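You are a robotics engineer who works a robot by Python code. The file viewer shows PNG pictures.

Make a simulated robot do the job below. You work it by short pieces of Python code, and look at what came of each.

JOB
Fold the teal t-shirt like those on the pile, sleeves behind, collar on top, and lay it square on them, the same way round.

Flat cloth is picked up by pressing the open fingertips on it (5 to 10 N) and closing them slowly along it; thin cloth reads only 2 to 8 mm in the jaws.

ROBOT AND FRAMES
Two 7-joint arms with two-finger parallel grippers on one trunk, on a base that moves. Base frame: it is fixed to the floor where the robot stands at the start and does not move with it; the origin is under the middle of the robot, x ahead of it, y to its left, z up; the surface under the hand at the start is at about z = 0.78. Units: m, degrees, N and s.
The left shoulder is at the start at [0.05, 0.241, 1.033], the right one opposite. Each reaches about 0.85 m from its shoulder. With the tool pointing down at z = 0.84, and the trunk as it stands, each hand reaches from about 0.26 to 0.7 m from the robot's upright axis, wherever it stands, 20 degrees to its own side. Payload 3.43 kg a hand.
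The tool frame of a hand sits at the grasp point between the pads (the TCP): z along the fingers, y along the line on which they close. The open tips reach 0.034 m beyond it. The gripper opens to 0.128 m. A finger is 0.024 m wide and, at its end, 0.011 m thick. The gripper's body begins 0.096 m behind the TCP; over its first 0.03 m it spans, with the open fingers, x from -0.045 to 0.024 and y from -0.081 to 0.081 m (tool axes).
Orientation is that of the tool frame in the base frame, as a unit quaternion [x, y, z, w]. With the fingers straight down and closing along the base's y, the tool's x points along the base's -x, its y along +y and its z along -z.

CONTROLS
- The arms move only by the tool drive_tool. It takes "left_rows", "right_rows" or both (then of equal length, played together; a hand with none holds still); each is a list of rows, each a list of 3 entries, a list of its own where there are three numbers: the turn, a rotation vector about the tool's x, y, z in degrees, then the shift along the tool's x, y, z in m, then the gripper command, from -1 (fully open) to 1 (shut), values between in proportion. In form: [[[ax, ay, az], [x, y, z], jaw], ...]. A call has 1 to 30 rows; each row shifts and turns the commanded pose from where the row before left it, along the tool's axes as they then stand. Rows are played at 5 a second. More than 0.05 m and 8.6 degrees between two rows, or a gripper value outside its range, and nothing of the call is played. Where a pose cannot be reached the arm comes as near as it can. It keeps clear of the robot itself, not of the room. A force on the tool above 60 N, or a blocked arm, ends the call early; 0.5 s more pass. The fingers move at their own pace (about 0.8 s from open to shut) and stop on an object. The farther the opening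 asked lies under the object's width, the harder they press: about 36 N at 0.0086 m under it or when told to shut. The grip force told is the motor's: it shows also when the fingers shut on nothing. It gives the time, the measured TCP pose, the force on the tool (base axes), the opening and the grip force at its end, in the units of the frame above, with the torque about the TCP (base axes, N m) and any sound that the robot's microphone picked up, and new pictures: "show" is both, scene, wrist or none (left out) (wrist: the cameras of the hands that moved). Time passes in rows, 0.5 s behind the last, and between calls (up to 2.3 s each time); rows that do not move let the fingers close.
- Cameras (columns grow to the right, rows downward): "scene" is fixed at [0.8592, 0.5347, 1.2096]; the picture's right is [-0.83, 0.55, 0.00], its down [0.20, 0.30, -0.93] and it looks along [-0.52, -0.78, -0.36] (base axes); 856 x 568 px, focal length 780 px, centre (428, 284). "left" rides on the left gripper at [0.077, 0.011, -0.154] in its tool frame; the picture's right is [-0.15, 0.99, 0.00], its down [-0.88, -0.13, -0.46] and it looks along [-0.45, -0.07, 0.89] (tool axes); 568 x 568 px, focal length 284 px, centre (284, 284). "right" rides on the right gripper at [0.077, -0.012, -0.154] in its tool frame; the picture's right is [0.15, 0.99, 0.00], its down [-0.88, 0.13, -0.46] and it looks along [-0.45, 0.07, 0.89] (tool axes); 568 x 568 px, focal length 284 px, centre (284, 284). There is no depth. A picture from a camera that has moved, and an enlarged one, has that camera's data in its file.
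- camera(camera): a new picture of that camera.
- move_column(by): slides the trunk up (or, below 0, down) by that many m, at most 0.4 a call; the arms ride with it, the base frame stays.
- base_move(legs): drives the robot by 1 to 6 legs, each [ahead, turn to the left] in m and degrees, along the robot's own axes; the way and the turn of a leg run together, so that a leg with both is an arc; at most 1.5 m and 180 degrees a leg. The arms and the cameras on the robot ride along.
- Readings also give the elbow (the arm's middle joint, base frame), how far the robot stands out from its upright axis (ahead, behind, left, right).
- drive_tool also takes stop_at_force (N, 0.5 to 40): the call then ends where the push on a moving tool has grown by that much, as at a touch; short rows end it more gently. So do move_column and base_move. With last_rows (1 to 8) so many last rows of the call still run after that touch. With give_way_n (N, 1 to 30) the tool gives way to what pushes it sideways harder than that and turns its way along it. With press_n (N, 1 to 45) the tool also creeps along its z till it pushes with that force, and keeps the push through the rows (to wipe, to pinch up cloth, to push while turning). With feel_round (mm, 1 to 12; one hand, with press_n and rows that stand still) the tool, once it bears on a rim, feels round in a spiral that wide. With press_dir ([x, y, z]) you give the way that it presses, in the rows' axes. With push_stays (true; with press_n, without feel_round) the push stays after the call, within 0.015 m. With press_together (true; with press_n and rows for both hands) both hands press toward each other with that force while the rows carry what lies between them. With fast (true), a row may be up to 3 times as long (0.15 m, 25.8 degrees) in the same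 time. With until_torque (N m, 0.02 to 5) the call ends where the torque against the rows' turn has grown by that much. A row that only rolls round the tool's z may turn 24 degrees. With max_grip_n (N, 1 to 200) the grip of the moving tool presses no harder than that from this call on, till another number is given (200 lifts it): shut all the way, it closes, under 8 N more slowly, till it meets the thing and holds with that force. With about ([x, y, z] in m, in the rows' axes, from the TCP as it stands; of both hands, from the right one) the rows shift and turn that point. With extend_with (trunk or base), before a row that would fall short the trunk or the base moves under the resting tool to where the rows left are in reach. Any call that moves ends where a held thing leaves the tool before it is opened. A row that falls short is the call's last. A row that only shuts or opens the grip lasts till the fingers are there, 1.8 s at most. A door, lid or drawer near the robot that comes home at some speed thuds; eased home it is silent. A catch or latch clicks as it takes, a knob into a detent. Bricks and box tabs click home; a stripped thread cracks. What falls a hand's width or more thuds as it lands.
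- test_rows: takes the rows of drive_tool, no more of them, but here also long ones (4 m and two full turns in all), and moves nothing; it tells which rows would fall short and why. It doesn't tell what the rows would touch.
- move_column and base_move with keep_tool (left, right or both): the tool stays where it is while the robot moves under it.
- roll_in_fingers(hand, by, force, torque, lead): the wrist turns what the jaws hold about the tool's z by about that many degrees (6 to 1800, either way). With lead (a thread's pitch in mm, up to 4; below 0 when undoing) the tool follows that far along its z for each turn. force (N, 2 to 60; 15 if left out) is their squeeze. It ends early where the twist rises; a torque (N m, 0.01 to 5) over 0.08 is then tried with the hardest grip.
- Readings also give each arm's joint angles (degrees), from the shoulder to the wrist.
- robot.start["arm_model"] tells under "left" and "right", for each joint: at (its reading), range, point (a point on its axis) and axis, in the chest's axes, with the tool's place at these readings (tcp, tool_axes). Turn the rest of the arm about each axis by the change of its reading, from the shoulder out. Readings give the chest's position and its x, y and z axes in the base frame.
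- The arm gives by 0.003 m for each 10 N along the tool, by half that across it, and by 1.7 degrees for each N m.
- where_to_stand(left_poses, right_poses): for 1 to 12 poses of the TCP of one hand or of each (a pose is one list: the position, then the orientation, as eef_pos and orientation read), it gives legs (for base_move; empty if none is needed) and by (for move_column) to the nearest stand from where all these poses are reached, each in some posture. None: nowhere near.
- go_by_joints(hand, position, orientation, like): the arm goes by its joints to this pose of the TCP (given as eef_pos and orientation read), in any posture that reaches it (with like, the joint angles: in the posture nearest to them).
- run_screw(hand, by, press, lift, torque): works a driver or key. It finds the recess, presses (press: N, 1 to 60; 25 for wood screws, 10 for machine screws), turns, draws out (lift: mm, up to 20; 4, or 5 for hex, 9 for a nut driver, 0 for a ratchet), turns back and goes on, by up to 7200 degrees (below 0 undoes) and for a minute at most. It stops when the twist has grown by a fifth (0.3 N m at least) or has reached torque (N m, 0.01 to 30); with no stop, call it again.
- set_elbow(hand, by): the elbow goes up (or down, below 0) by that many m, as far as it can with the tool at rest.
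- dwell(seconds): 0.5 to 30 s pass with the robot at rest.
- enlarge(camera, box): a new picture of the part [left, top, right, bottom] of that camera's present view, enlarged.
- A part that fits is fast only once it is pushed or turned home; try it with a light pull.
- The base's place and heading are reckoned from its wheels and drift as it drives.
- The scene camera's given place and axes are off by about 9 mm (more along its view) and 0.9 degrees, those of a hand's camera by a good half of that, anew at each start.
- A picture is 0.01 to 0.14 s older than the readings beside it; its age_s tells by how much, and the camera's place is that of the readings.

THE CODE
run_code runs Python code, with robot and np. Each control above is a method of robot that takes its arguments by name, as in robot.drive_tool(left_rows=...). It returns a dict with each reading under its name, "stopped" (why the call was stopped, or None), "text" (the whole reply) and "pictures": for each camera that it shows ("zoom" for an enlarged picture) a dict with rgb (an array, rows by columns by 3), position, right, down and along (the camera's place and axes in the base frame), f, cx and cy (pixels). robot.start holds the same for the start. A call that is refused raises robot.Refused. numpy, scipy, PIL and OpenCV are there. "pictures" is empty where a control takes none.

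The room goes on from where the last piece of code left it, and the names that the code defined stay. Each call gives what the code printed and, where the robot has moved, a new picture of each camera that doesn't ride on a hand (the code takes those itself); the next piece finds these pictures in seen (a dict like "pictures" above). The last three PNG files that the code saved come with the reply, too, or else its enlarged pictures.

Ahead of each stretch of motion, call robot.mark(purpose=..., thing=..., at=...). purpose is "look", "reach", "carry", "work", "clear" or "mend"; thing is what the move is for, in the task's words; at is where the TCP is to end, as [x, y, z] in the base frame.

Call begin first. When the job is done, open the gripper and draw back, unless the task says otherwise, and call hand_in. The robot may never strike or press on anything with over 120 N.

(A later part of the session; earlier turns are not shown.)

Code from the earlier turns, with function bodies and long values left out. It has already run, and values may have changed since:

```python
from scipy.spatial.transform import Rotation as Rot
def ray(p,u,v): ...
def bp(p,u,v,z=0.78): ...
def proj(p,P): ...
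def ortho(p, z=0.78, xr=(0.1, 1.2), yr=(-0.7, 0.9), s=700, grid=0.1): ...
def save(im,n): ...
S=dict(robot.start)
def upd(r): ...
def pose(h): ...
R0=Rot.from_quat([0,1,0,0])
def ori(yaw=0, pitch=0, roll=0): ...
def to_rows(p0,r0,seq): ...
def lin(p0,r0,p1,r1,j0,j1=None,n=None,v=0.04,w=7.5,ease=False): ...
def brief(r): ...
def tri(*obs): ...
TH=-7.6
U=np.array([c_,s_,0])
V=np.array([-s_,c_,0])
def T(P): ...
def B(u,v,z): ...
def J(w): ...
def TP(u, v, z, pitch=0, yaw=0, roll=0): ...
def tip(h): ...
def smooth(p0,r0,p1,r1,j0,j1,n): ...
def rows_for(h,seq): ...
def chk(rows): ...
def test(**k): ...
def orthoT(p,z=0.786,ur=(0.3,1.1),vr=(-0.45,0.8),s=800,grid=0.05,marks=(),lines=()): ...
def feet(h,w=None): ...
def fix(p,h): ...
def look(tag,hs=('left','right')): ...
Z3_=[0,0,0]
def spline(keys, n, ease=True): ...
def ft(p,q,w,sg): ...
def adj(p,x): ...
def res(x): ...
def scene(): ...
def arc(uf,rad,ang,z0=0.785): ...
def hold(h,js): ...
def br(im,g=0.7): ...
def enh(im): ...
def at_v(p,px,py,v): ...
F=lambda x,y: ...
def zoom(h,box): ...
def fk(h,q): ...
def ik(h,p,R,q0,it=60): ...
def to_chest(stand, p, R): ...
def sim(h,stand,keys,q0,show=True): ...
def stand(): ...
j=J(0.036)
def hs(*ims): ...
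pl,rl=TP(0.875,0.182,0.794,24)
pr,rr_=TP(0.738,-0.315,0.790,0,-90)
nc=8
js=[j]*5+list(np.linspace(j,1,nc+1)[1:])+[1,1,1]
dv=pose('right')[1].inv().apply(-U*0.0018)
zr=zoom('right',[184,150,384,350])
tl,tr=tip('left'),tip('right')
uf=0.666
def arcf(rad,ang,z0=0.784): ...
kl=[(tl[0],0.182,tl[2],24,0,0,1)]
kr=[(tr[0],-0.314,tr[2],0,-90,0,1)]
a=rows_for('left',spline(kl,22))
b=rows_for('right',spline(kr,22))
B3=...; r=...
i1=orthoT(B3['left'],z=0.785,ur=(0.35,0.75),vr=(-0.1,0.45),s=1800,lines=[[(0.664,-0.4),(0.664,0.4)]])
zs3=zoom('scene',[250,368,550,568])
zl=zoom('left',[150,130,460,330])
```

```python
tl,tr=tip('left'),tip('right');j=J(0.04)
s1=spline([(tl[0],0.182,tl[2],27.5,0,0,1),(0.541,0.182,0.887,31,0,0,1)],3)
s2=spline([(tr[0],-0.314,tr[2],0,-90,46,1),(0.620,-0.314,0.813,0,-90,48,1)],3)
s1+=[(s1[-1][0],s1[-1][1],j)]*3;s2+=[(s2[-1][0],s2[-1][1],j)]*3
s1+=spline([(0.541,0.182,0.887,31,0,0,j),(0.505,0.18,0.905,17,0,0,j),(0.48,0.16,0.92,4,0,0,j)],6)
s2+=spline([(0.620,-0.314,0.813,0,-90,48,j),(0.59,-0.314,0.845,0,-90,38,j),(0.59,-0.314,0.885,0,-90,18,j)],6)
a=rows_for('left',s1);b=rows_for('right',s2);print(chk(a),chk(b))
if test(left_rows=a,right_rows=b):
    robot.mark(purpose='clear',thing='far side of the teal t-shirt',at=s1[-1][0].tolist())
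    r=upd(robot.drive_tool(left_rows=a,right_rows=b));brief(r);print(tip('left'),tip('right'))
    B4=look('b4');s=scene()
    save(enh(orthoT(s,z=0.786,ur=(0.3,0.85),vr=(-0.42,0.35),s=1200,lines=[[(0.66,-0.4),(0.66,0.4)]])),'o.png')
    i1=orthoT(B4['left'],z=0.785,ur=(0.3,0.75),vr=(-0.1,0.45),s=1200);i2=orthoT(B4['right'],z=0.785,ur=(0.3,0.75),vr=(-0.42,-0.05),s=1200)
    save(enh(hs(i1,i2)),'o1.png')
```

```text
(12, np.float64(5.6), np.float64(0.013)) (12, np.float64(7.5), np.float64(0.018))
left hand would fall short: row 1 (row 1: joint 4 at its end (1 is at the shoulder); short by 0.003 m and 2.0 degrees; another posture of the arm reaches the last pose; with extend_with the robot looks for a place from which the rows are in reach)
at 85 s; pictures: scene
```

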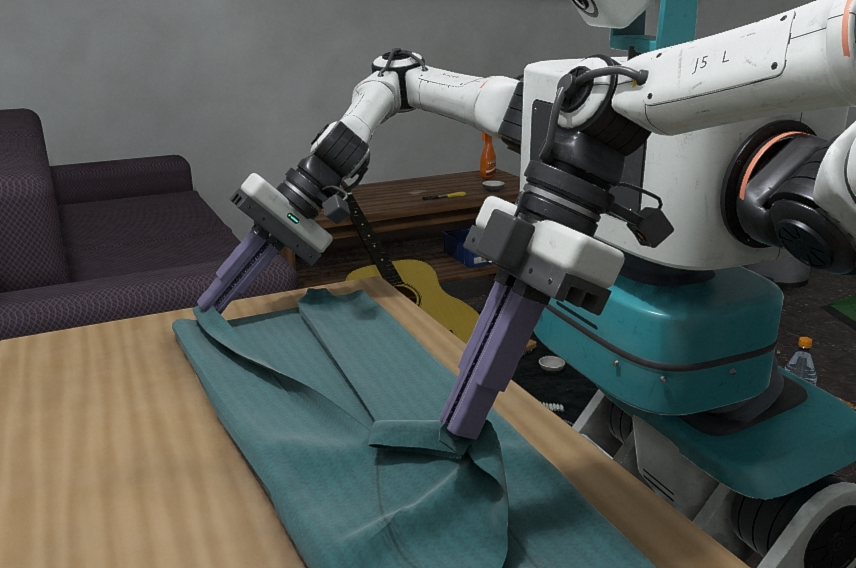

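```python
s1=spline([(tl[0],0.182,tl[2],27,0,0,1),(0.540,0.182,0.886,27,0,0,1)],2)
s2=spline([(tr[0],-0.314,tr[2],0,-90,46,1),(0.620,-0.314,0.813,0,-90,48,1)],2)
s1+=[(s1[-1][0],s1[-1][1],j)]*3;s2+=[(s2[-1][0],s2[-1][1],j)]*3
s1+=spline([(0.540,0.182,0.886,27,0,0,j),(0.508,0.18,0.905,15,0,0,j),(0.485,0.16,0.92,2,0,0,j)],6)
s2+=spline([(0.620,-0.314,0.813,0,-90,48,j),(0.59,-0.314,0.845,0,-90,38,j),(0.59,-0.314,0.885,0,-90,18,j)],6)
a=rows_for('left',s1);b=rows_for('right',s2);print(chk(a),chk(b))
if test(left_rows=a,right_rows=b):
    robot.mark(purpose='clear',thing='far side of the teal t-shirt',at=s1[-1][0].tolist())
    r=upd(robot.drive_tool(left_rows=a,right_rows=b));brief(r);print(tip('left'),tip('right'))
    B4=look('b4');s=scene()
    save(enh(orthoT(s,z=0.786,ur=(0.3,0.85),vr=(-0.42,0.35),s=1200,lines=[[(0.66,-0.4),(0.66,0.4)]])),'o.png')
    i1=orthoT(B4['left'],z=0.785,ur=(0.3,0.75),vr=(-0.1,0.45),s=1200);i2=orthoT(B4['right'],z=0.785,ur=(0.3,0.75),vr=(-0.42,-0.05),s=1200)
    save(enh(hs(i1,i2)),'o1.png')
```

```text
(11, np.float64(5.2), np.float64(0.012)) (11, np.float64(7.5), np.float64(0.018))
every row is in reach
stopped None t 88.3
left [0.4984, 0.0962, 0.9534] [0.068, 0.997, 0.0, 0.023] F [0.6, 1.3, 0.4] open 0.0395 gf 0.0 q [141.9, 44.4, -115.4, 123.1, 124.5, -82.9, 71.3] elb [0.414, 0.388, 1.211]
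right [0.5329, -0.3873, 0.9176] [0.741, 0.652, 0.104, 0.119] F [-2.6, -3.1, 0.5] open 0.0401 gf 0.0 q [127.9, 63.8, -113.7, 115.4, -84.0, 80.3, -43.8] elb [0.213, -0.548, 1.119]
[0.48285974 0.16137242 0.919436  ] [ 0.59005772 -0.31340054  0.88529986]
at 88 s; pictures: scene, b4.png, o.png, o1.png
```

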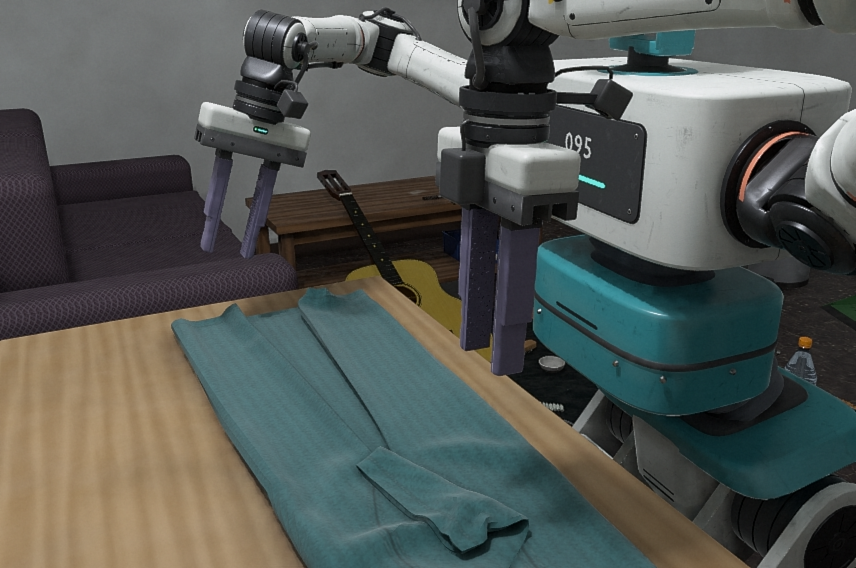

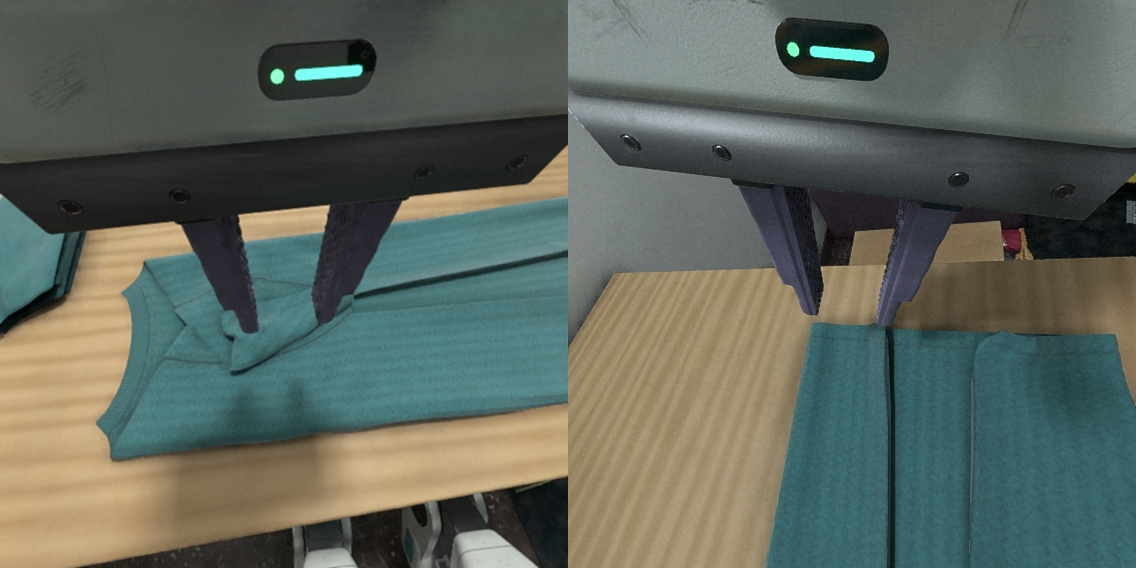

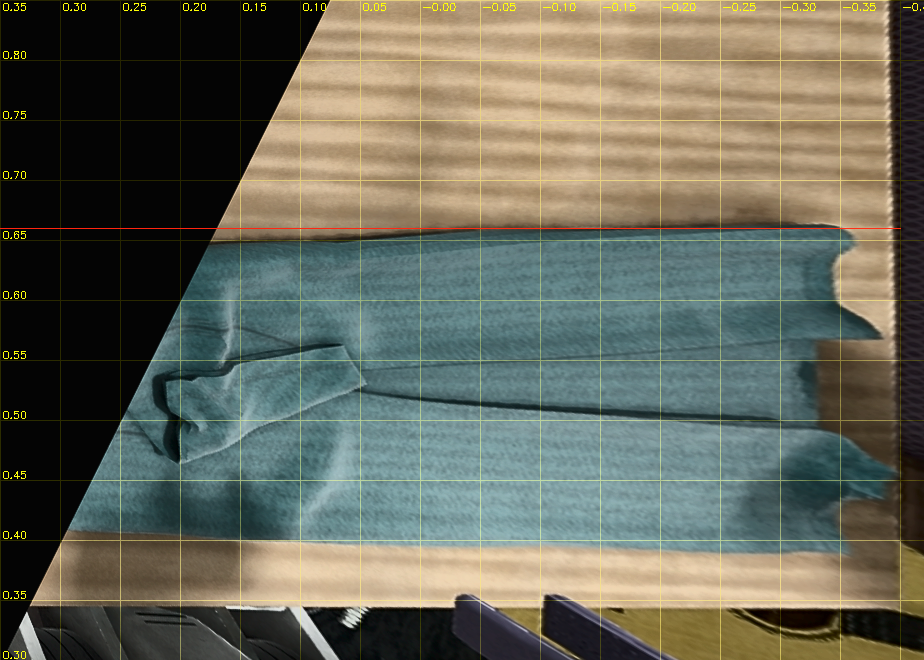

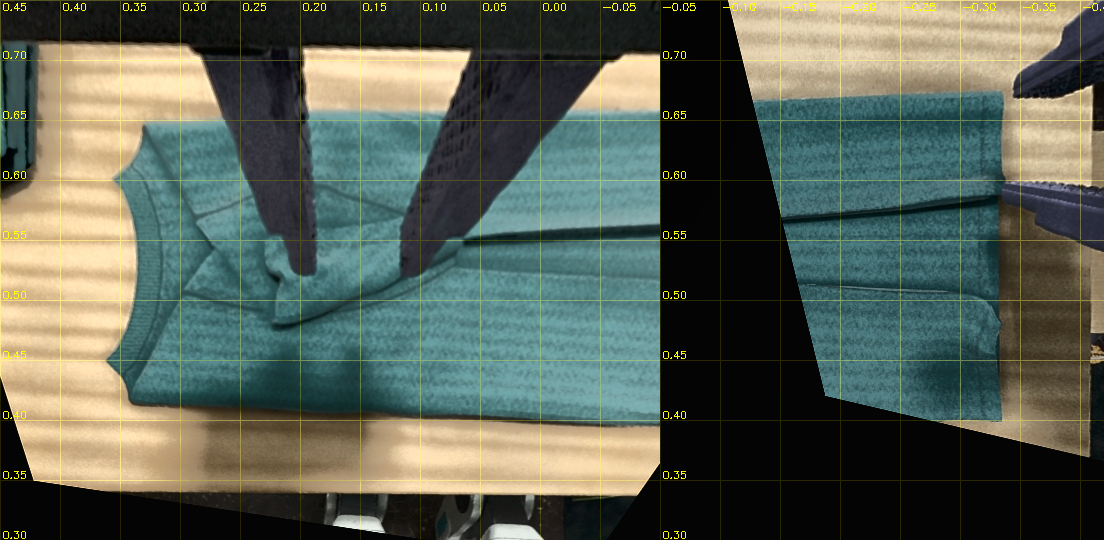

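```python
zs3=zoom('scene',[330,408,570,568]);save(enh(zs3['rgb']),'z.png')
zl=zoom('left',[200,160,420,320]);save(enh(zl['rgb'][::-1,::-1]),'zl.png')
```

```text
at 88 s; pictures: z.png, zl.png
```

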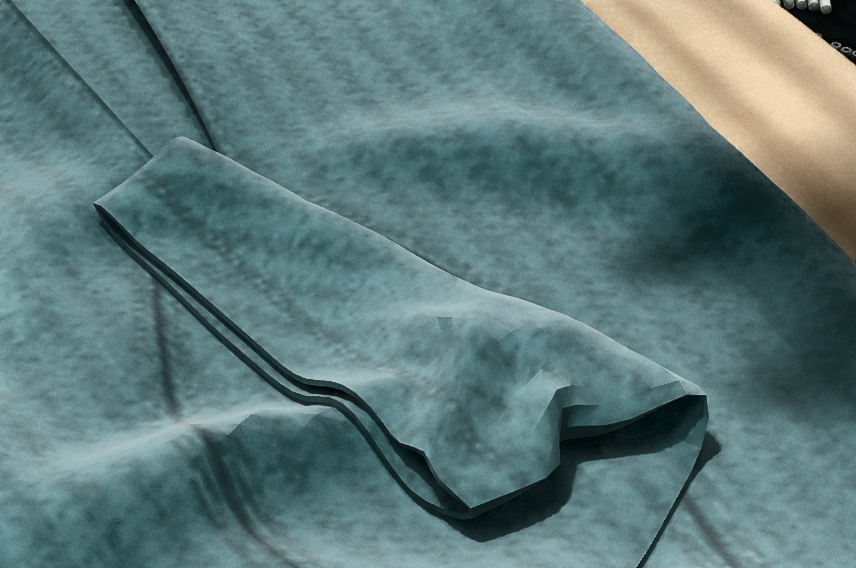

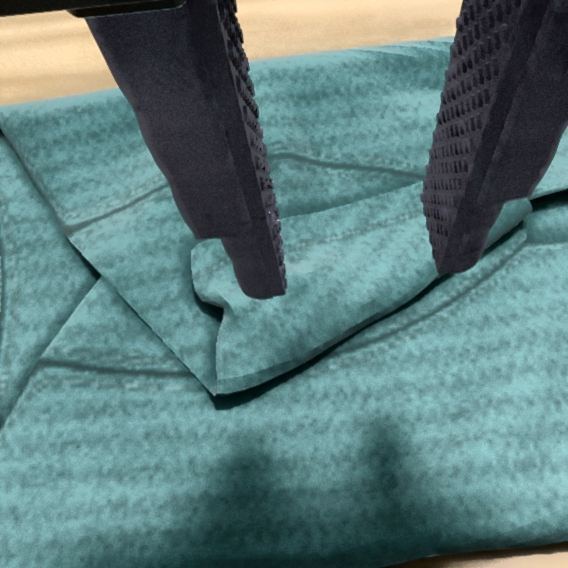

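```python
def shifted(p,du,dv):
    q=dict(p);q['position']=np.array(p['position'])+U*du+V*dv;return q
zsS=shifted(zs3,0.004,-0.003)
for a_,b_ in[((706,396),(217,393)),((563,405),(224,308)),((470,507),(197,240)),((180,137),(532,205))]:
    X,e=tri((zsS,*a_),(zl,*F(*b_)));print(T(X).round(3),e)
ql,qr=S['left_joint angles'],S['right_joint angles'];st=stand();print(st)
for yl in(0,-90,90,180):
    sim('left',st,[(0.45,-0.1,0.9,0,yl/2,0),(0.425,-0.305,0.783,0,yl,0)],ql)
sim('right',st,[(0.645,-0.305,0.783,0,0,0)],qr)
```

```text
[0.479 0.218 0.802] [array([7.8, 2. ]), array([-2.5,  3.8])]
[0.513 0.212 0.806] [array([7.8, 2.7]), array([-2.4,  3.6])]
[0.546 0.225 0.801] [array([-5.3, -1.9]), array([ 1.5, -2.3])]
[0.543 0.068 0.801] [array([6.7, 4.8]), array([-2.3,  3.9])]
(np.float64(0.1346), np.float64(0.0052), -3.0, np.float64(1.0316))
l [0.45, -0.1, 0.9, 0.0, 0.0, 0.0] err 0.000 [ 133.   -4. -105.   93.  134.  -74.   87.] elb [0.28 0.2  0.21] wr [ 0.32 -0.09  0.14]
l [0.425, -0.305, 0.783, 0.0, 0.0, 0.0] err 0.073 [ 93. -23. -90.  72.  92. -80. 102.] elb [0.33 0.1  0.02] wr [ 0.32 -0.2   0.02]
l [0.45, -0.1, 0.9, 0.0, -45.0, 0.0] err 0.000 [ 127.   -3. -100.   93.  127.  -79.   47.] elb [0.3  0.21 0.18] wr [ 0.32 -0.09  0.14]
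l [0.425, -0.305, 0.783, 0.0, -90.0, 0.0] err 0.092 [ 90. -23. -86.  69.  87. -85.  15.] elb [0.33 0.1  0.  ] wr [ 0.34 -0.2   0.02]
l [0.45, -0.1, 0.9, 0.0, 45.0, 0.0] err 0.000 [ 140.   -6. -111.   93.  142.  -69.  127.] elb [0.25 0.19 0.23] wr [ 0.32 -0.09  0.14]
l [0.425, -0.305, 0.783, 0.0, 90.0, 0.0] err 0.087 [ 109.  -23. -106.   69.  123.  -64.  172.] elb [0.31 0.1  0.09] wr [ 0.35 -0.19  0.02]
l [0.45, -0.1, 0.9, 0.0, 90.0, 0.0] err 0.000 [ 147.   -9. -118.   93.  152.  -65.  165.] elb [0.22 0.17 0.25] wr [ 0.32 -0.09  0.14]
l [0.425, -0.305, 0.783, 0.0, 180.0, 0.0] err 0.299 [  97.  -23. -127.   50.  164.  -49.  172.] elb [0.33 0.11 0.02] wr [ 0.47 -0.14 -0.1 ]
r [0.645, -0.305, 0.783, 0.0, 0.0, 0.0] err 0.000 [ 108.   44. -114.   85.  -76.   81. -146.] elb [ 0.28 -0.44  0.07] wr [ 0.53 -0.28  0.02]
at 88 s; pictures: none, as the robot has not moved
```

```python
def segd(a,b,c,d):
    t=np.linspace(0,1,15)[:,None];P=a+(b-a)*t;Q=c+(d-c)*t
    return np.linalg.norm(P[:,None]-Q[None],axis=2).min()
def caps(h,q):
    p,R,pts,_=fk(h,q);L=lambda x,y,z:p+R@np.array([x,y,z])
    return [('upper',pts[1],pts[3],0.055),('fore',pts[3],pts[5],0.048),('wrist',pts[5],L(0,0,-0.14),0.048),('rail',L(-0.008,-0.055,-0.115),L(-0.008,0.055,-0.115),0.037),('cam',L(0.077,0,-0.16),L(0.085,0,-0.165),0.025),('fing',L(0,0,-0.09),L(0,0,0.02),0.025)]
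def clear(ql,qr):
    return min((round(segd(a[1],a[2],b[1],b[2])-a[3]-b[3],3),a[0],b[0]) for a in caps('left',ql) for b in caps('right',qr))
def sim2(steps,ql,qr):
    for st,kl,kr in steps:
        ql,el=ik('left',*to_chest(st,*TP(*kl)),ql);qr,er=ik('right',*to_chest(st,*TP(*kr)),qr)
        print(np.round(st[:3],2).tolist(),'L',kl,'%.3f'%el,ql.round(0).astype(int),'R',kr,'%.3f'%er,qr.round(0).astype(int),clear(ql,qr))
    return ql,qr
ql,qr=S['left_joint angles'],S['right_joint angles']
cz=1.032
A=(0.12,0.01,-40,cz);Bs=(0.12,0.01,-15,cz);C=(0.12,0.01,12,cz)
steps=[(A,(0.56,-0.15,0.88,0,-20,0),(0.5,-0.31,0.87,0,-45,0)),
(A,(0.63,-0.305,0.783,0,0,0),(0.445,-0.305,0.783,5,0,0)),
(A,(0.63,-0.22,0.96,0,0,0),(0.445,-0.22,0.96,5,0,0)),
(A,(0.63,-0.05,1.06,5,0,0),(0.445,-0.05,1.06,10,0,0)),
(A,(0.63,0.02,1.06,10,0,0),(0.445,0.02,1.06,15,0,0)),
(Bs,(0.63,0.02,1.06,10,0,0),(0.445,0.02,1.06,15,0,0)),
(C,(0.63,0.02,1.06,10,0,0),(0.445,0.02,1.06,15,0,0)),
(C,(0.63,0.16,1.02,5,0,-10),(0.445,0.16,1.02,10,0,5)),
(C,(0.63,0.26,0.92,0,0,-25),(0.445,0.26,0.92,5,0,5)),
(C,(0.63,0.29,0.84,0,0,-35),(0.445,0.29,0.84,5,0,10)),
]
_=sim2(steps,ql,qr)
```

```text
[0.12, 0.01, -40.0] L (0.56, -0.15, 0.88, 0, -20, 0) 0.000 [ 131   33 -121  102  122  -78   76] R (0.5, -0.31, 0.87, 0, -45, 0) 0.000 [ 111    7 -102   71  -67   88 -113] (np.float64(-0.001), 'rail', 'rail')
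[0.12, 0.01, -40.0] L (0.63, -0.305, 0.783, 0, 0, 0) 0.000 [ 107    5 -124   52  123  -77   78] R (0.445, -0.305, 0.783, 5, 0, 0) 0.000 [ 105   20 -104   98  -80   75 -144] (np.float64(0.044), 'cam', 'wrist')
[0.12, 0.01, -40.0] L (0.63, -0.22, 0.96, 0, 0, 0) 0.000 [ 128   19 -120   66  128  -92   78] R (0.445, -0.22, 0.96, 5, 0, 0) 0.000 [ 121   10  -90   89  -63   92 -139] (np.float64(0.044), 'cam', 'wrist')
[0.12, 0.01, -40.0] L (0.63, -0.05, 1.06, 5, 0, 0) 0.000 [ 150   42 -121   88  126 -104   78] R (0.445, -0.05, 1.06, 10, 0, 0) 0.000 [ 136  -12  -79   72  -54   96 -128] (np.float64(0.042), 'cam', 'wrist')
[0.12, 0.01, -40.0] L (0.63, 0.02, 1.06, 10, 0, 0) 0.000 [ 159   53 -123  100  121 -108   79] R (0.445, 0.02, 1.06, 15, 0, 0) 0.000 [ 142  -19  -76   70  -55   91 -122] (np.float64(0.04), 'cam', 'wrist')
[0.12, 0.01, -15.0] L (0.63, 0.02, 1.06, 10, 0, 0) 0.000 [ 141   22 -114   76  126  -96   62] R (0.445, 0.02, 1.06, 15, 0, 0) 0.000 [ 140    0  -84   87  -54   93 -103] (np.float64(0.04), 'cam', 'wrist')
[0.12, 0.01, 12.0] L (0.63, 0.02, 1.06, 10, 0, 0) 0.000 [ 131  -18 -105   31  128 -101   38] R (0.445, 0.02, 1.06, 15, 0, 0) 0.000 [145  22 -90 105 -50  98 -84] (np.float64(-0.008), 'fore', 'rail')
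[0.12, 0.01, 12.0] L (0.63, 0.16, 1.02, 5, 0, -10) 0.000 [ 126   12 -105   58  129  -93   34] R (0.445, 0.16, 1.02, 10, 0, 5) 0.000 [137   2 -92  87 -53  88 -83] (np.float64(0.033), 'fore', 'rail')
[0.12, 0.01, 12.0] L (0.63, 0.26, 0.92, 0, 0, -25) 0.000 [ 112   31 -105   63  132  -87   19] R (0.445, 0.26, 0.92, 5, 0, 5) 0.000 [126 -16 -98  71 -57  81 -85] (np.float64(0.053), 'fore', 'rail')
[0.12, 0.01, 12.0] L (0.63, 0.29, 0.84, 0, 0, -35) 0.000 [ 100   38 -104   61  135  -82    7] R (0.445, 0.29, 0.84, 5, 0, 10) 0.000 [ 119  -18 -105   76  -63   67  -80] (np.float64(0.074), 'cam', 'rail')
at 88 s; pictures: none, as the robot has not moved
```

```python
robot.mark(purpose='reach',thing='hem of the teal t-shirt',at=TP(0.445,-0.31,0.82)[0].tolist())
r=upd(robot.base_move(legs=[[-0.014,-37]],keep_tool='right'));brief(r);print(stand(),tip('left'),tip('right'),S['stands out'])
def angs(h):
    R=Rot.from_euler('z',-TH,degrees=True)*pose(h)[1]*R0.inv();y,p,r_=R.as_euler('ZYX',degrees=True);return (-p,y,r_)
def key(h,j): return (*tip(h),*angs(h),j)
print(np.round(key('left',0),3),np.round(key('right',0),3))
j=J(0.034)
kl=[key('left',J(0.04)),(0.60,-0.15,0.90,0,-22,0,j),(0.63,-0.308,0.83,0,0,0,j)]
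kr=[key('right',J(0.04)),(0.48,-0.315,0.87,0,-47,6,j),(0.445,-0.308,0.83,3,0,0,j)]
a=rows_for('left',spline(kl,14));b=rows_for('right',spline(kr,14));print(chk(a),chk(b));test(left_rows=a,right_rows=b)
```

```text
stopped None t 94.2
left [0.4756, -0.1421, 0.9533] [0.39, 0.921, -0.011, 0.021] F [1.2, -0.6, 0.3] open 0.0395 gf 0.0 q [142.0, 44.8, -115.6, 123.5, 124.3, -82.4, 70.9] elb [0.588, 0.141, 1.211]
right [0.527, -0.3933, 0.9171] [0.748, 0.645, 0.102, 0.118] F [-2.3, -2.2, 0.0] open 0.0401 gf 0.0 q [110.3, 6.0, -101.0, 69.1, -74.7, 72.8, -67.8] elb [0.158, -0.43, 1.137]
(np.float64(0.1207), np.float64(0.0105), -41.1, np.float64(1.033)) [ 0.49139393 -0.07904912  0.91933818] [ 0.58486321 -0.32029013  0.88475454] [0.6, 0.28, 0.52, 0.32]
[  0.491  -0.079   0.919   2.706 -38.295  -0.222   0.   ] [ 5.8500e-01 -3.2000e-01  8.8500e-01 -2.1000e-02 -9.0854e+01  1.7948e+01
  0.0000e+00]
(14, np.float64(3.6), np.float64(0.029)) (14, np.float64(8.2), np.float64(0.016))
every row is in reach
at 94 s; pictures: scene
```

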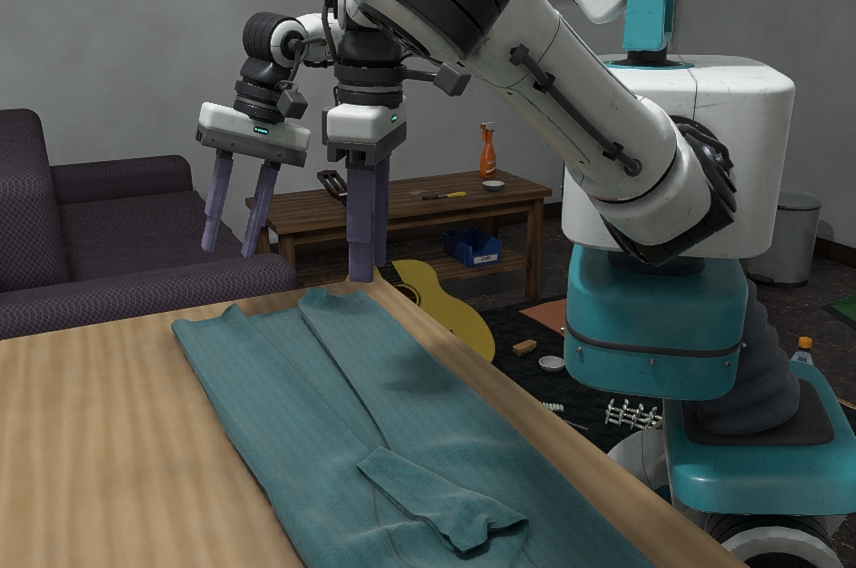

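```python
def clr_path(sl,sr):
    st=stand();ql,qr=S['left_joint angles'],S['right_joint angles'];o=[]
    for a_,b_ in zip(sl,sr):
        ql,el=ik('left',*to_chest(st,a_[0],a_[1]),ql);qr,er=ik('right',*to_chest(st,b_[0],b_[1]),qr);o.append(clear(ql,qr))
    return min(o)
def go(sl,sr,purpose,thing,minc=0.012,**kw):
    a=rows_for('left',sl);b=rows_for('right',sr);c=clr_path(sl,sr);print(chk(a),chk(b),c)
    if test(left_rows=a,right_rows=b) and c[0]>minc:
        robot.mark(purpose=purpose,thing=thing,at=[float(x) for x in sl[-1][0]])
        r=upd(robot.drive_tool(left_rows=a,right_rows=b,**kw));brief(r);print(tip('left').round(4),tip('right').round(4));return True
    print('NOT MOVED');return False
if go(spline(kl,14),spline(kr,14),'reach','hem of the teal t-shirt'):
    C1=look('c1')
    i1=orthoT(C1['left'],z=0.788,ur=(0.48,0.75),vr=(-0.43,-0.13),s=1800,lines=feet('left'))
    i2=orthoT(C1['right'],z=0.788,ur=(0.3,0.57),vr=(-0.43,-0.13),s=1800,lines=feet('right'))
    save(enh(hs(i1,i2)),'o.png')
```

```text
(14, np.float64(3.6), np.float64(0.029)) (14, np.float64(8.2), np.float64(0.016)) (np.float64(0.037), 'cam', 'wrist')
every row is in reach
stopped None t 98.2
left [0.585, -0.3897, 0.8649] [0.067, 0.998, -0.001, -0.001] F [0.2, 1.9, -0.5] open 0.0335 gf 0.0 q [110.5, 5.7, -122.3, 50.3, 125.1, -81.9, 76.8] elb [0.54, -0.094, 1.131]
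right [0.3982, -0.3643, 0.8637] [0.067, 0.997, -0.002, 0.028] F [-0.5, -1.2, 1.3] open 0.0341 gf 0.1 q [105.4, 18.7, -97.1, 93.8, -77.4, 84.4, -146.7] elb [0.106, -0.474, 1.11]
[ 0.6313 -0.309   0.8309] [ 0.4448 -0.3084  0.8298]
at 98 s; pictures: scene, c1.png, o.png
```

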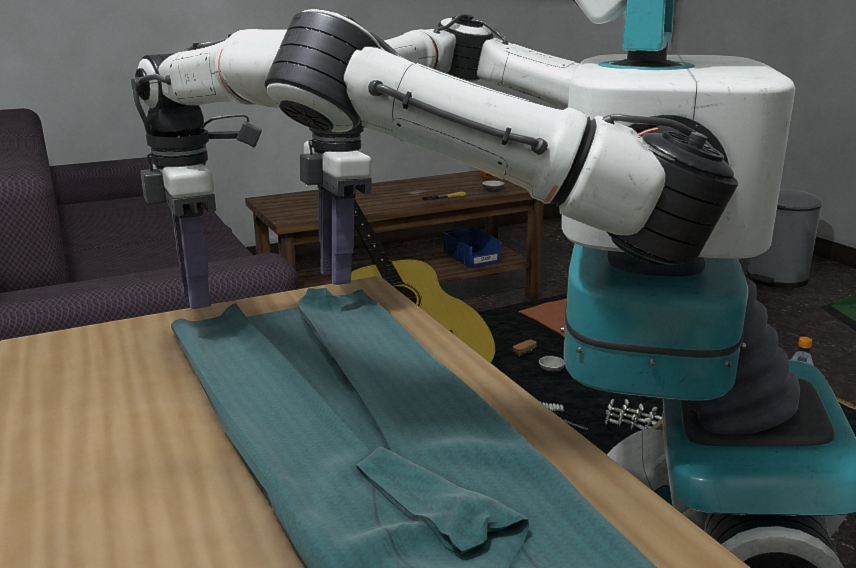

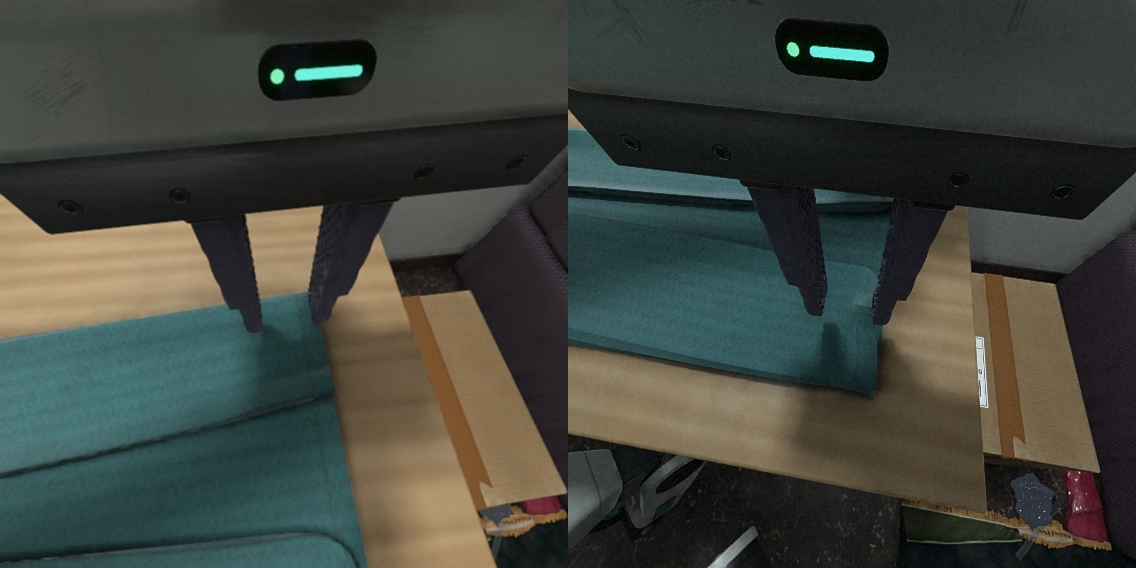

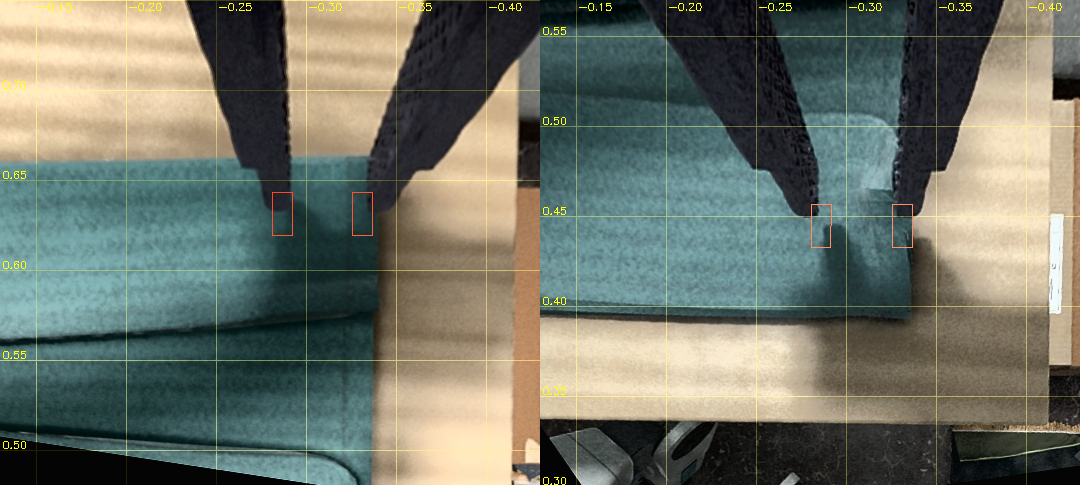

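```python
j=J(0.034)
sl=spline([key('left',j),(0.630,-0.310,0.794,0,0,0,j)],3);sr=spline([key('right',j),(0.434,-0.306,0.794,2,0,0,j)],3)
def pinch(j,dl,dr,nc=8,n0=5,press=7):
    js=[j]*n0+list(np.linspace(j,1,nc+1)[1:])+[1,1,1]
    o={}
    for h,d in(('left',dl),('right',dr)):
        dv=[float(c) for c in pose(h)[1].inv().apply(np.asarray(d)/nc)]
        o[h+'_rows']=[[Z3_,dv if n0+1<=i<n0+1+nc else Z3_,float(x)] for i,x in enumerate(js)]
    r=upd(robot.drive_tool(press_n=press,**o));brief(r);print(tip('left').round(4),tip('right').round(4))
if go(sl,sr,'reach','hem of the teal t-shirt'):
    pinch(j,V*0.011,V*0.011,n0=6,press=8)
    zl=zoom('left',[184,150,384,350]);zr=zoom('right',[184,150,384,350])
    save(enh(np.hstack([zl['rgb'][::-1,::-1],zr['rgb'][::-1,::-1]])),'c2.png')
    save(enh(zoom('scene',[150,230,400,397])['rgb']),'z.png')
```

```text
(3, np.float64(0.1), np.float64(0.015)) (3, np.float64(0.5), np.float64(0.015)) (np.float64(0.041), 'cam', 'wrist')
every row is in reach
stopped None t 99.4
left [0.5828, -0.3905, 0.8275] [0.067, 0.998, 0.0, 0.0] F [0.6, 0.3, 0.1] open 0.0335 gf 0.0 q [107.2, 6.1, -122.5, 52.1, 122.9, -78.2, 78.2] elb [0.545, -0.096, 1.114]
right [0.3882, -0.3599, 0.8281] [0.067, 0.998, 0.0, 0.015] F [-1.0, -1.1, 2.6] open 0.0341 gf 0.1 q [102.2, 19.2, -99.3, 96.2, -79.9, 82.3, -145.1] elb [0.106, -0.478, 1.093]
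[ 0.6293 -0.31    0.7935] [ 0.4334 -0.3053  0.7941]
stopped None t 103.9
left [0.5836, -0.3811, 0.8173] [0.065, 0.998, -0.002, 0.003] F [0.0, -1.9, 7.8] open 0.0042 gf 35.8 q [107.1, 8.4, -122.5, 56.4, 121.2, -76.1, 80.2] elb [0.554, -0.087, 1.114]
right [0.3905, -0.3498, 0.8185] [0.066, 0.998, -0.006, 0.017] F [-0.4, -3.3, 6.6] open 0.0023 gf 36.2 q [101.4, 17.8, -99.8, 96.9, -81.4, 81.3, -143.0] elb [0.113, -0.475, 1.089]
[ 0.6291 -0.3007  0.7833] [ 0.4345 -0.2954  0.7845]
at 104 s; pictures: scene, c2.png, z.png
```

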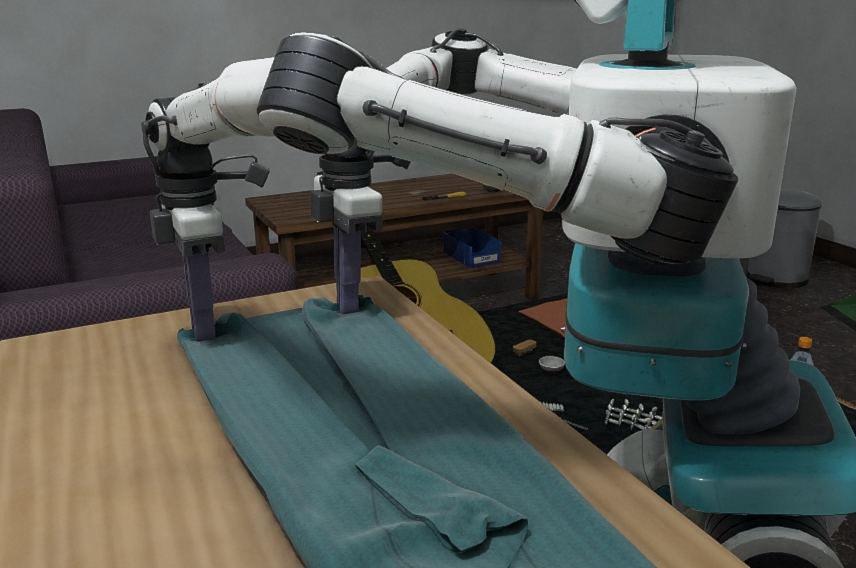

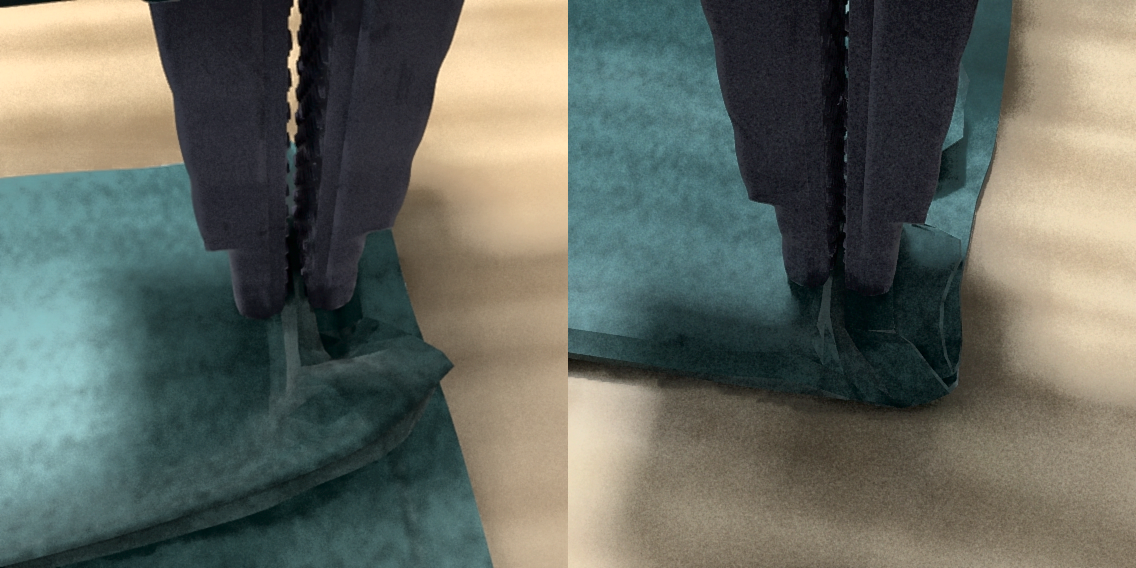

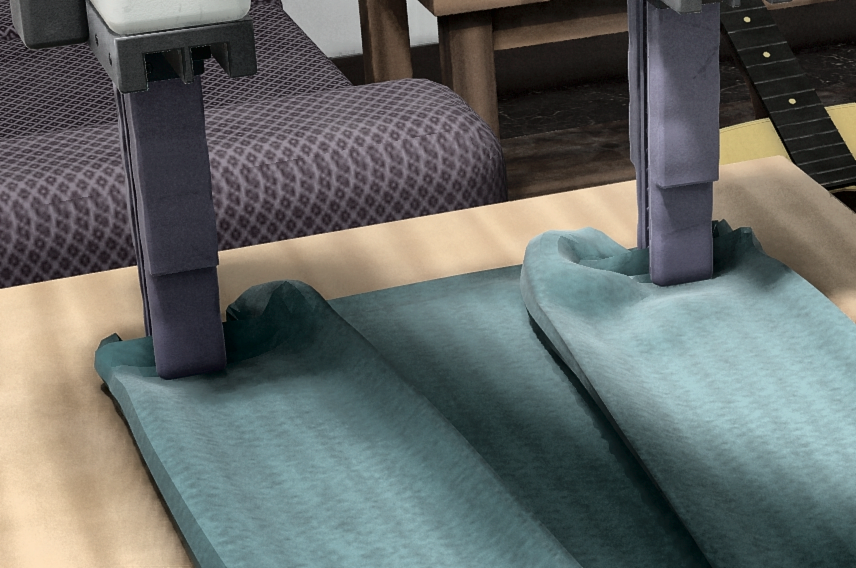

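```python
j=J(0.034);j2=J(0.046)
kl0,kr0=key('left',1),key('right',1)
sl=spline([kl0,(0.629,-0.310,0.786,0,0,0,j)],4,ease=False);sr=spline([kr0,(0.4345,-0.305,0.787,2,0,0,j)],4,ease=False)
sl+=[sl[-1]];sr+=[sr[-1]]
sl+=spline([(0.629,-0.310,0.786,0,0,0,j),(0.634,-0.313,0.818,0,14,0,J(0.04)),(0.650,-0.322,0.825,0,45,0,j2)],9)
sr+=spline([(0.4345,-0.305,0.787,2,0,0,j),(0.428,-0.31,0.818,1,-14,0,J(0.04)),(0.407,-0.321,0.825,0,-45,0,j2)],9)
if go(sl,sr,'mend','hem corners of the teal t-shirt'):
    C3=look('c3')
    i1=orthoT(C3['left'],z=0.786,ur=(0.5,0.77),vr=(-0.43,-0.13),s=1800,lines=feet('left'))
    i2=orthoT(C3['right'],z=0.786,ur=(0.3,0.57),vr=(-0.43,-0.13),s=1800,lines=feet('right'))
    save(enh(hs(i1,i2)),'o.png');save(enh(zoom('scene',[150,230,400,397])['rgb']),'z.png')
```

```text
(14, np.float64(7.9), np.float64(0.009)) (14, np.float64(7.9), np.float64(0.008)) (np.float64(0.043), 'cam', 'wrist')
every row is in reach
stopped None t 107.3
left [0.6018, -0.4039, 0.8534] [-0.317, 0.948, 0.005, -0.002] F [1.3, 0.3, -1.8] open 0.0454 gf 0.0 q [106.1, 0.9, -123.9, 37.4, 126.8, -84.6, 115.0] elb [0.526, -0.116, 1.108]
right [0.3607, -0.3721, 0.8555] [0.441, 0.897, 0.005, -0.003] F [-1.1, -1.4, -0.1] open 0.0457 gf 0.0 q [107.3, 23.4, -100.6, 98.8, -74.2, 84.0, -102.9] elb [0.0809, -0.483, 1.116]
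[ 0.6497 -0.3205  0.8194] [ 0.4067 -0.3207  0.8215]
at 107 s; pictures: scene, c3.png, o.png, z.png
```

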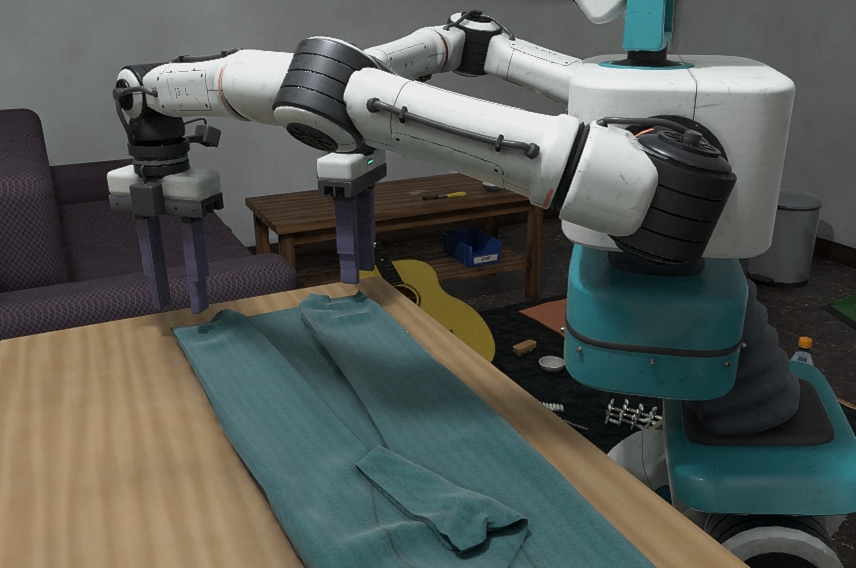

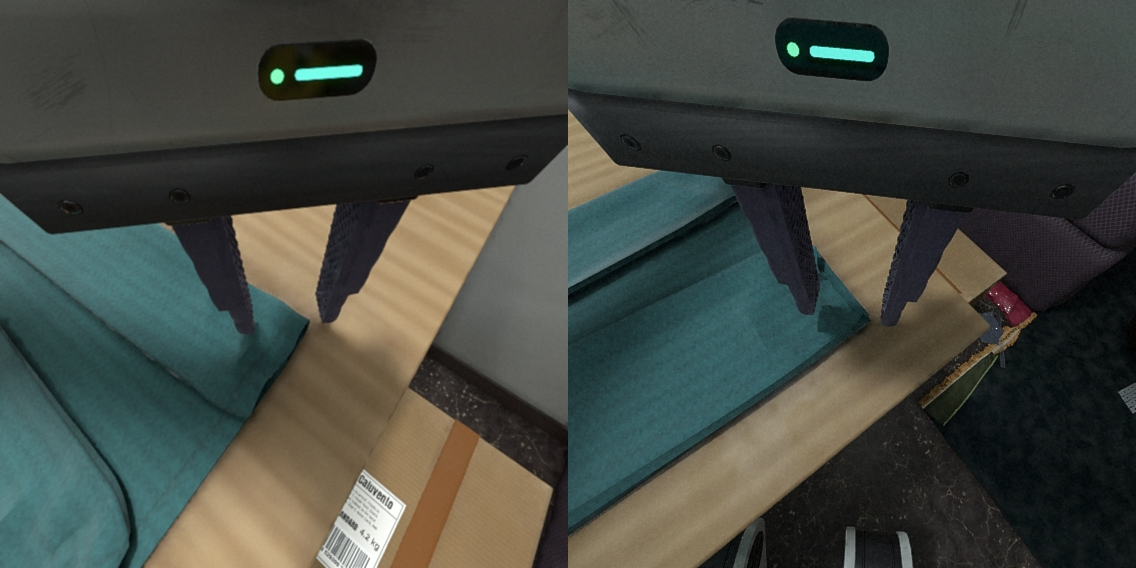

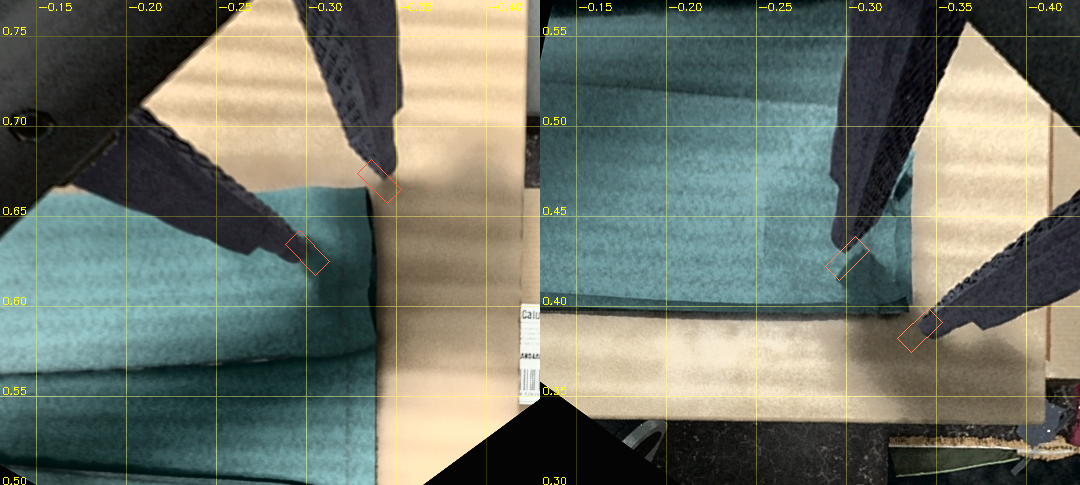

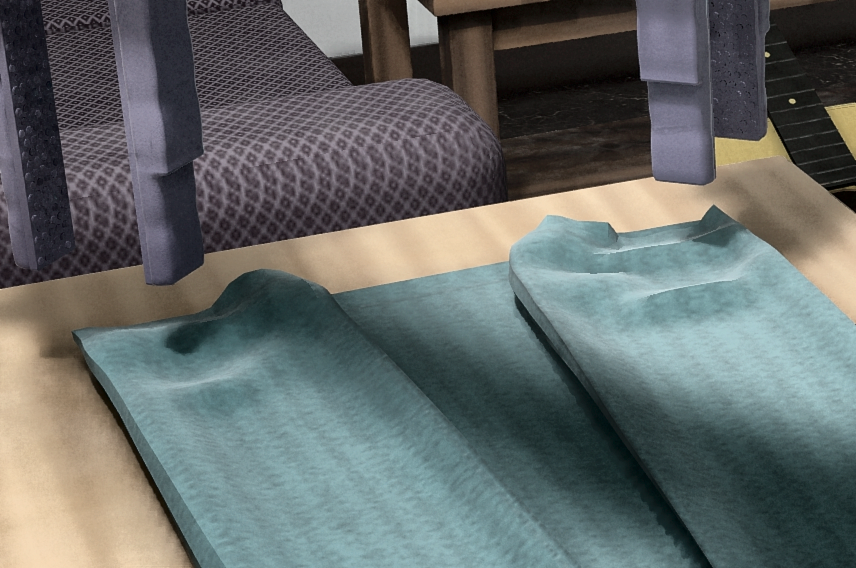

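```python
sl=spline([key('left',j2),(0.650,-0.3195,0.792,0,45,3,j2)],3);sr=spline([key('right',j2),(0.408,-0.321,0.792,0,-45,3,j2)],3)
if go(sl,sr,'reach','hem corners of the teal t-shirt'):
    pinch(j2,(V-U)*0.707*0.016,(V+U)*0.707*0.016,nc=10,n0=6,press=7)
    zl=zoom('left',[184,150,384,350]);zr=zoom('right',[184,150,384,350])
    save(enh(np.hstack([zl['rgb'][::-1,::-1],zr['rgb'][::-1,::-1]])),'c4.png')
    save(enh(zoom('scene',[150,230,400,397])['rgb']),'z.png')
```

```text
(3, np.float64(1.0), np.float64(0.011)) (3, np.float64(1.1), np.float64(0.012)) (np.float64(0.096), 'rail', 'rail')
every row is in reach
stopped None t 108.4
left [0.6036, -0.4039, 0.8262] [-0.321, 0.947, 0.022, -0.006] F [1.3, 1.1, 0.3] open 0.0454 gf 0.1 q [101.7, -1.3, -123.7, 31.6, 126.0, -85.9, 113.2] elb [0.52, -0.127, 1.085]
right [0.3605, -0.373, 0.8257] [0.444, 0.896, 0.023, 0.009] F [0.6, -2.1, 0.9] open 0.0457 gf 0.0 q [104.0, 25.4, -101.8, 101.1, -77.8, 79.4, -102.2] elb [0.074, -0.49, 1.099]
[ 0.6507 -0.3194  0.7922] [ 0.4077 -0.3208  0.7917]
stopped None t 117.3
left [0.5938, -0.3916, 0.8167] [-0.324, 0.946, 0.018, -0.007] F [2.6, -1.6, 5.9] open 0.005 gf 8.8 q [103.8, 3.8, -122.8, 43.9, 124.2, -81.3, 118.9] elb [0.539, -0.108, 1.096]
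right [0.3735, -0.3633, 0.8176] [0.444, 0.895, 0.02, 0.012] F [-1.9, -2.9, 6.9] open 0.0056 gf 5.3 q [102.8, 22.4, -101.8, 99.3, -79.0, 78.8, -100.8] elb [0.09, -0.485, 1.094]
[ 0.6394 -0.3087  0.7827] [ 0.4195 -0.3097  0.7836]
at 117 s; pictures: scene, c4.png, z.png
```

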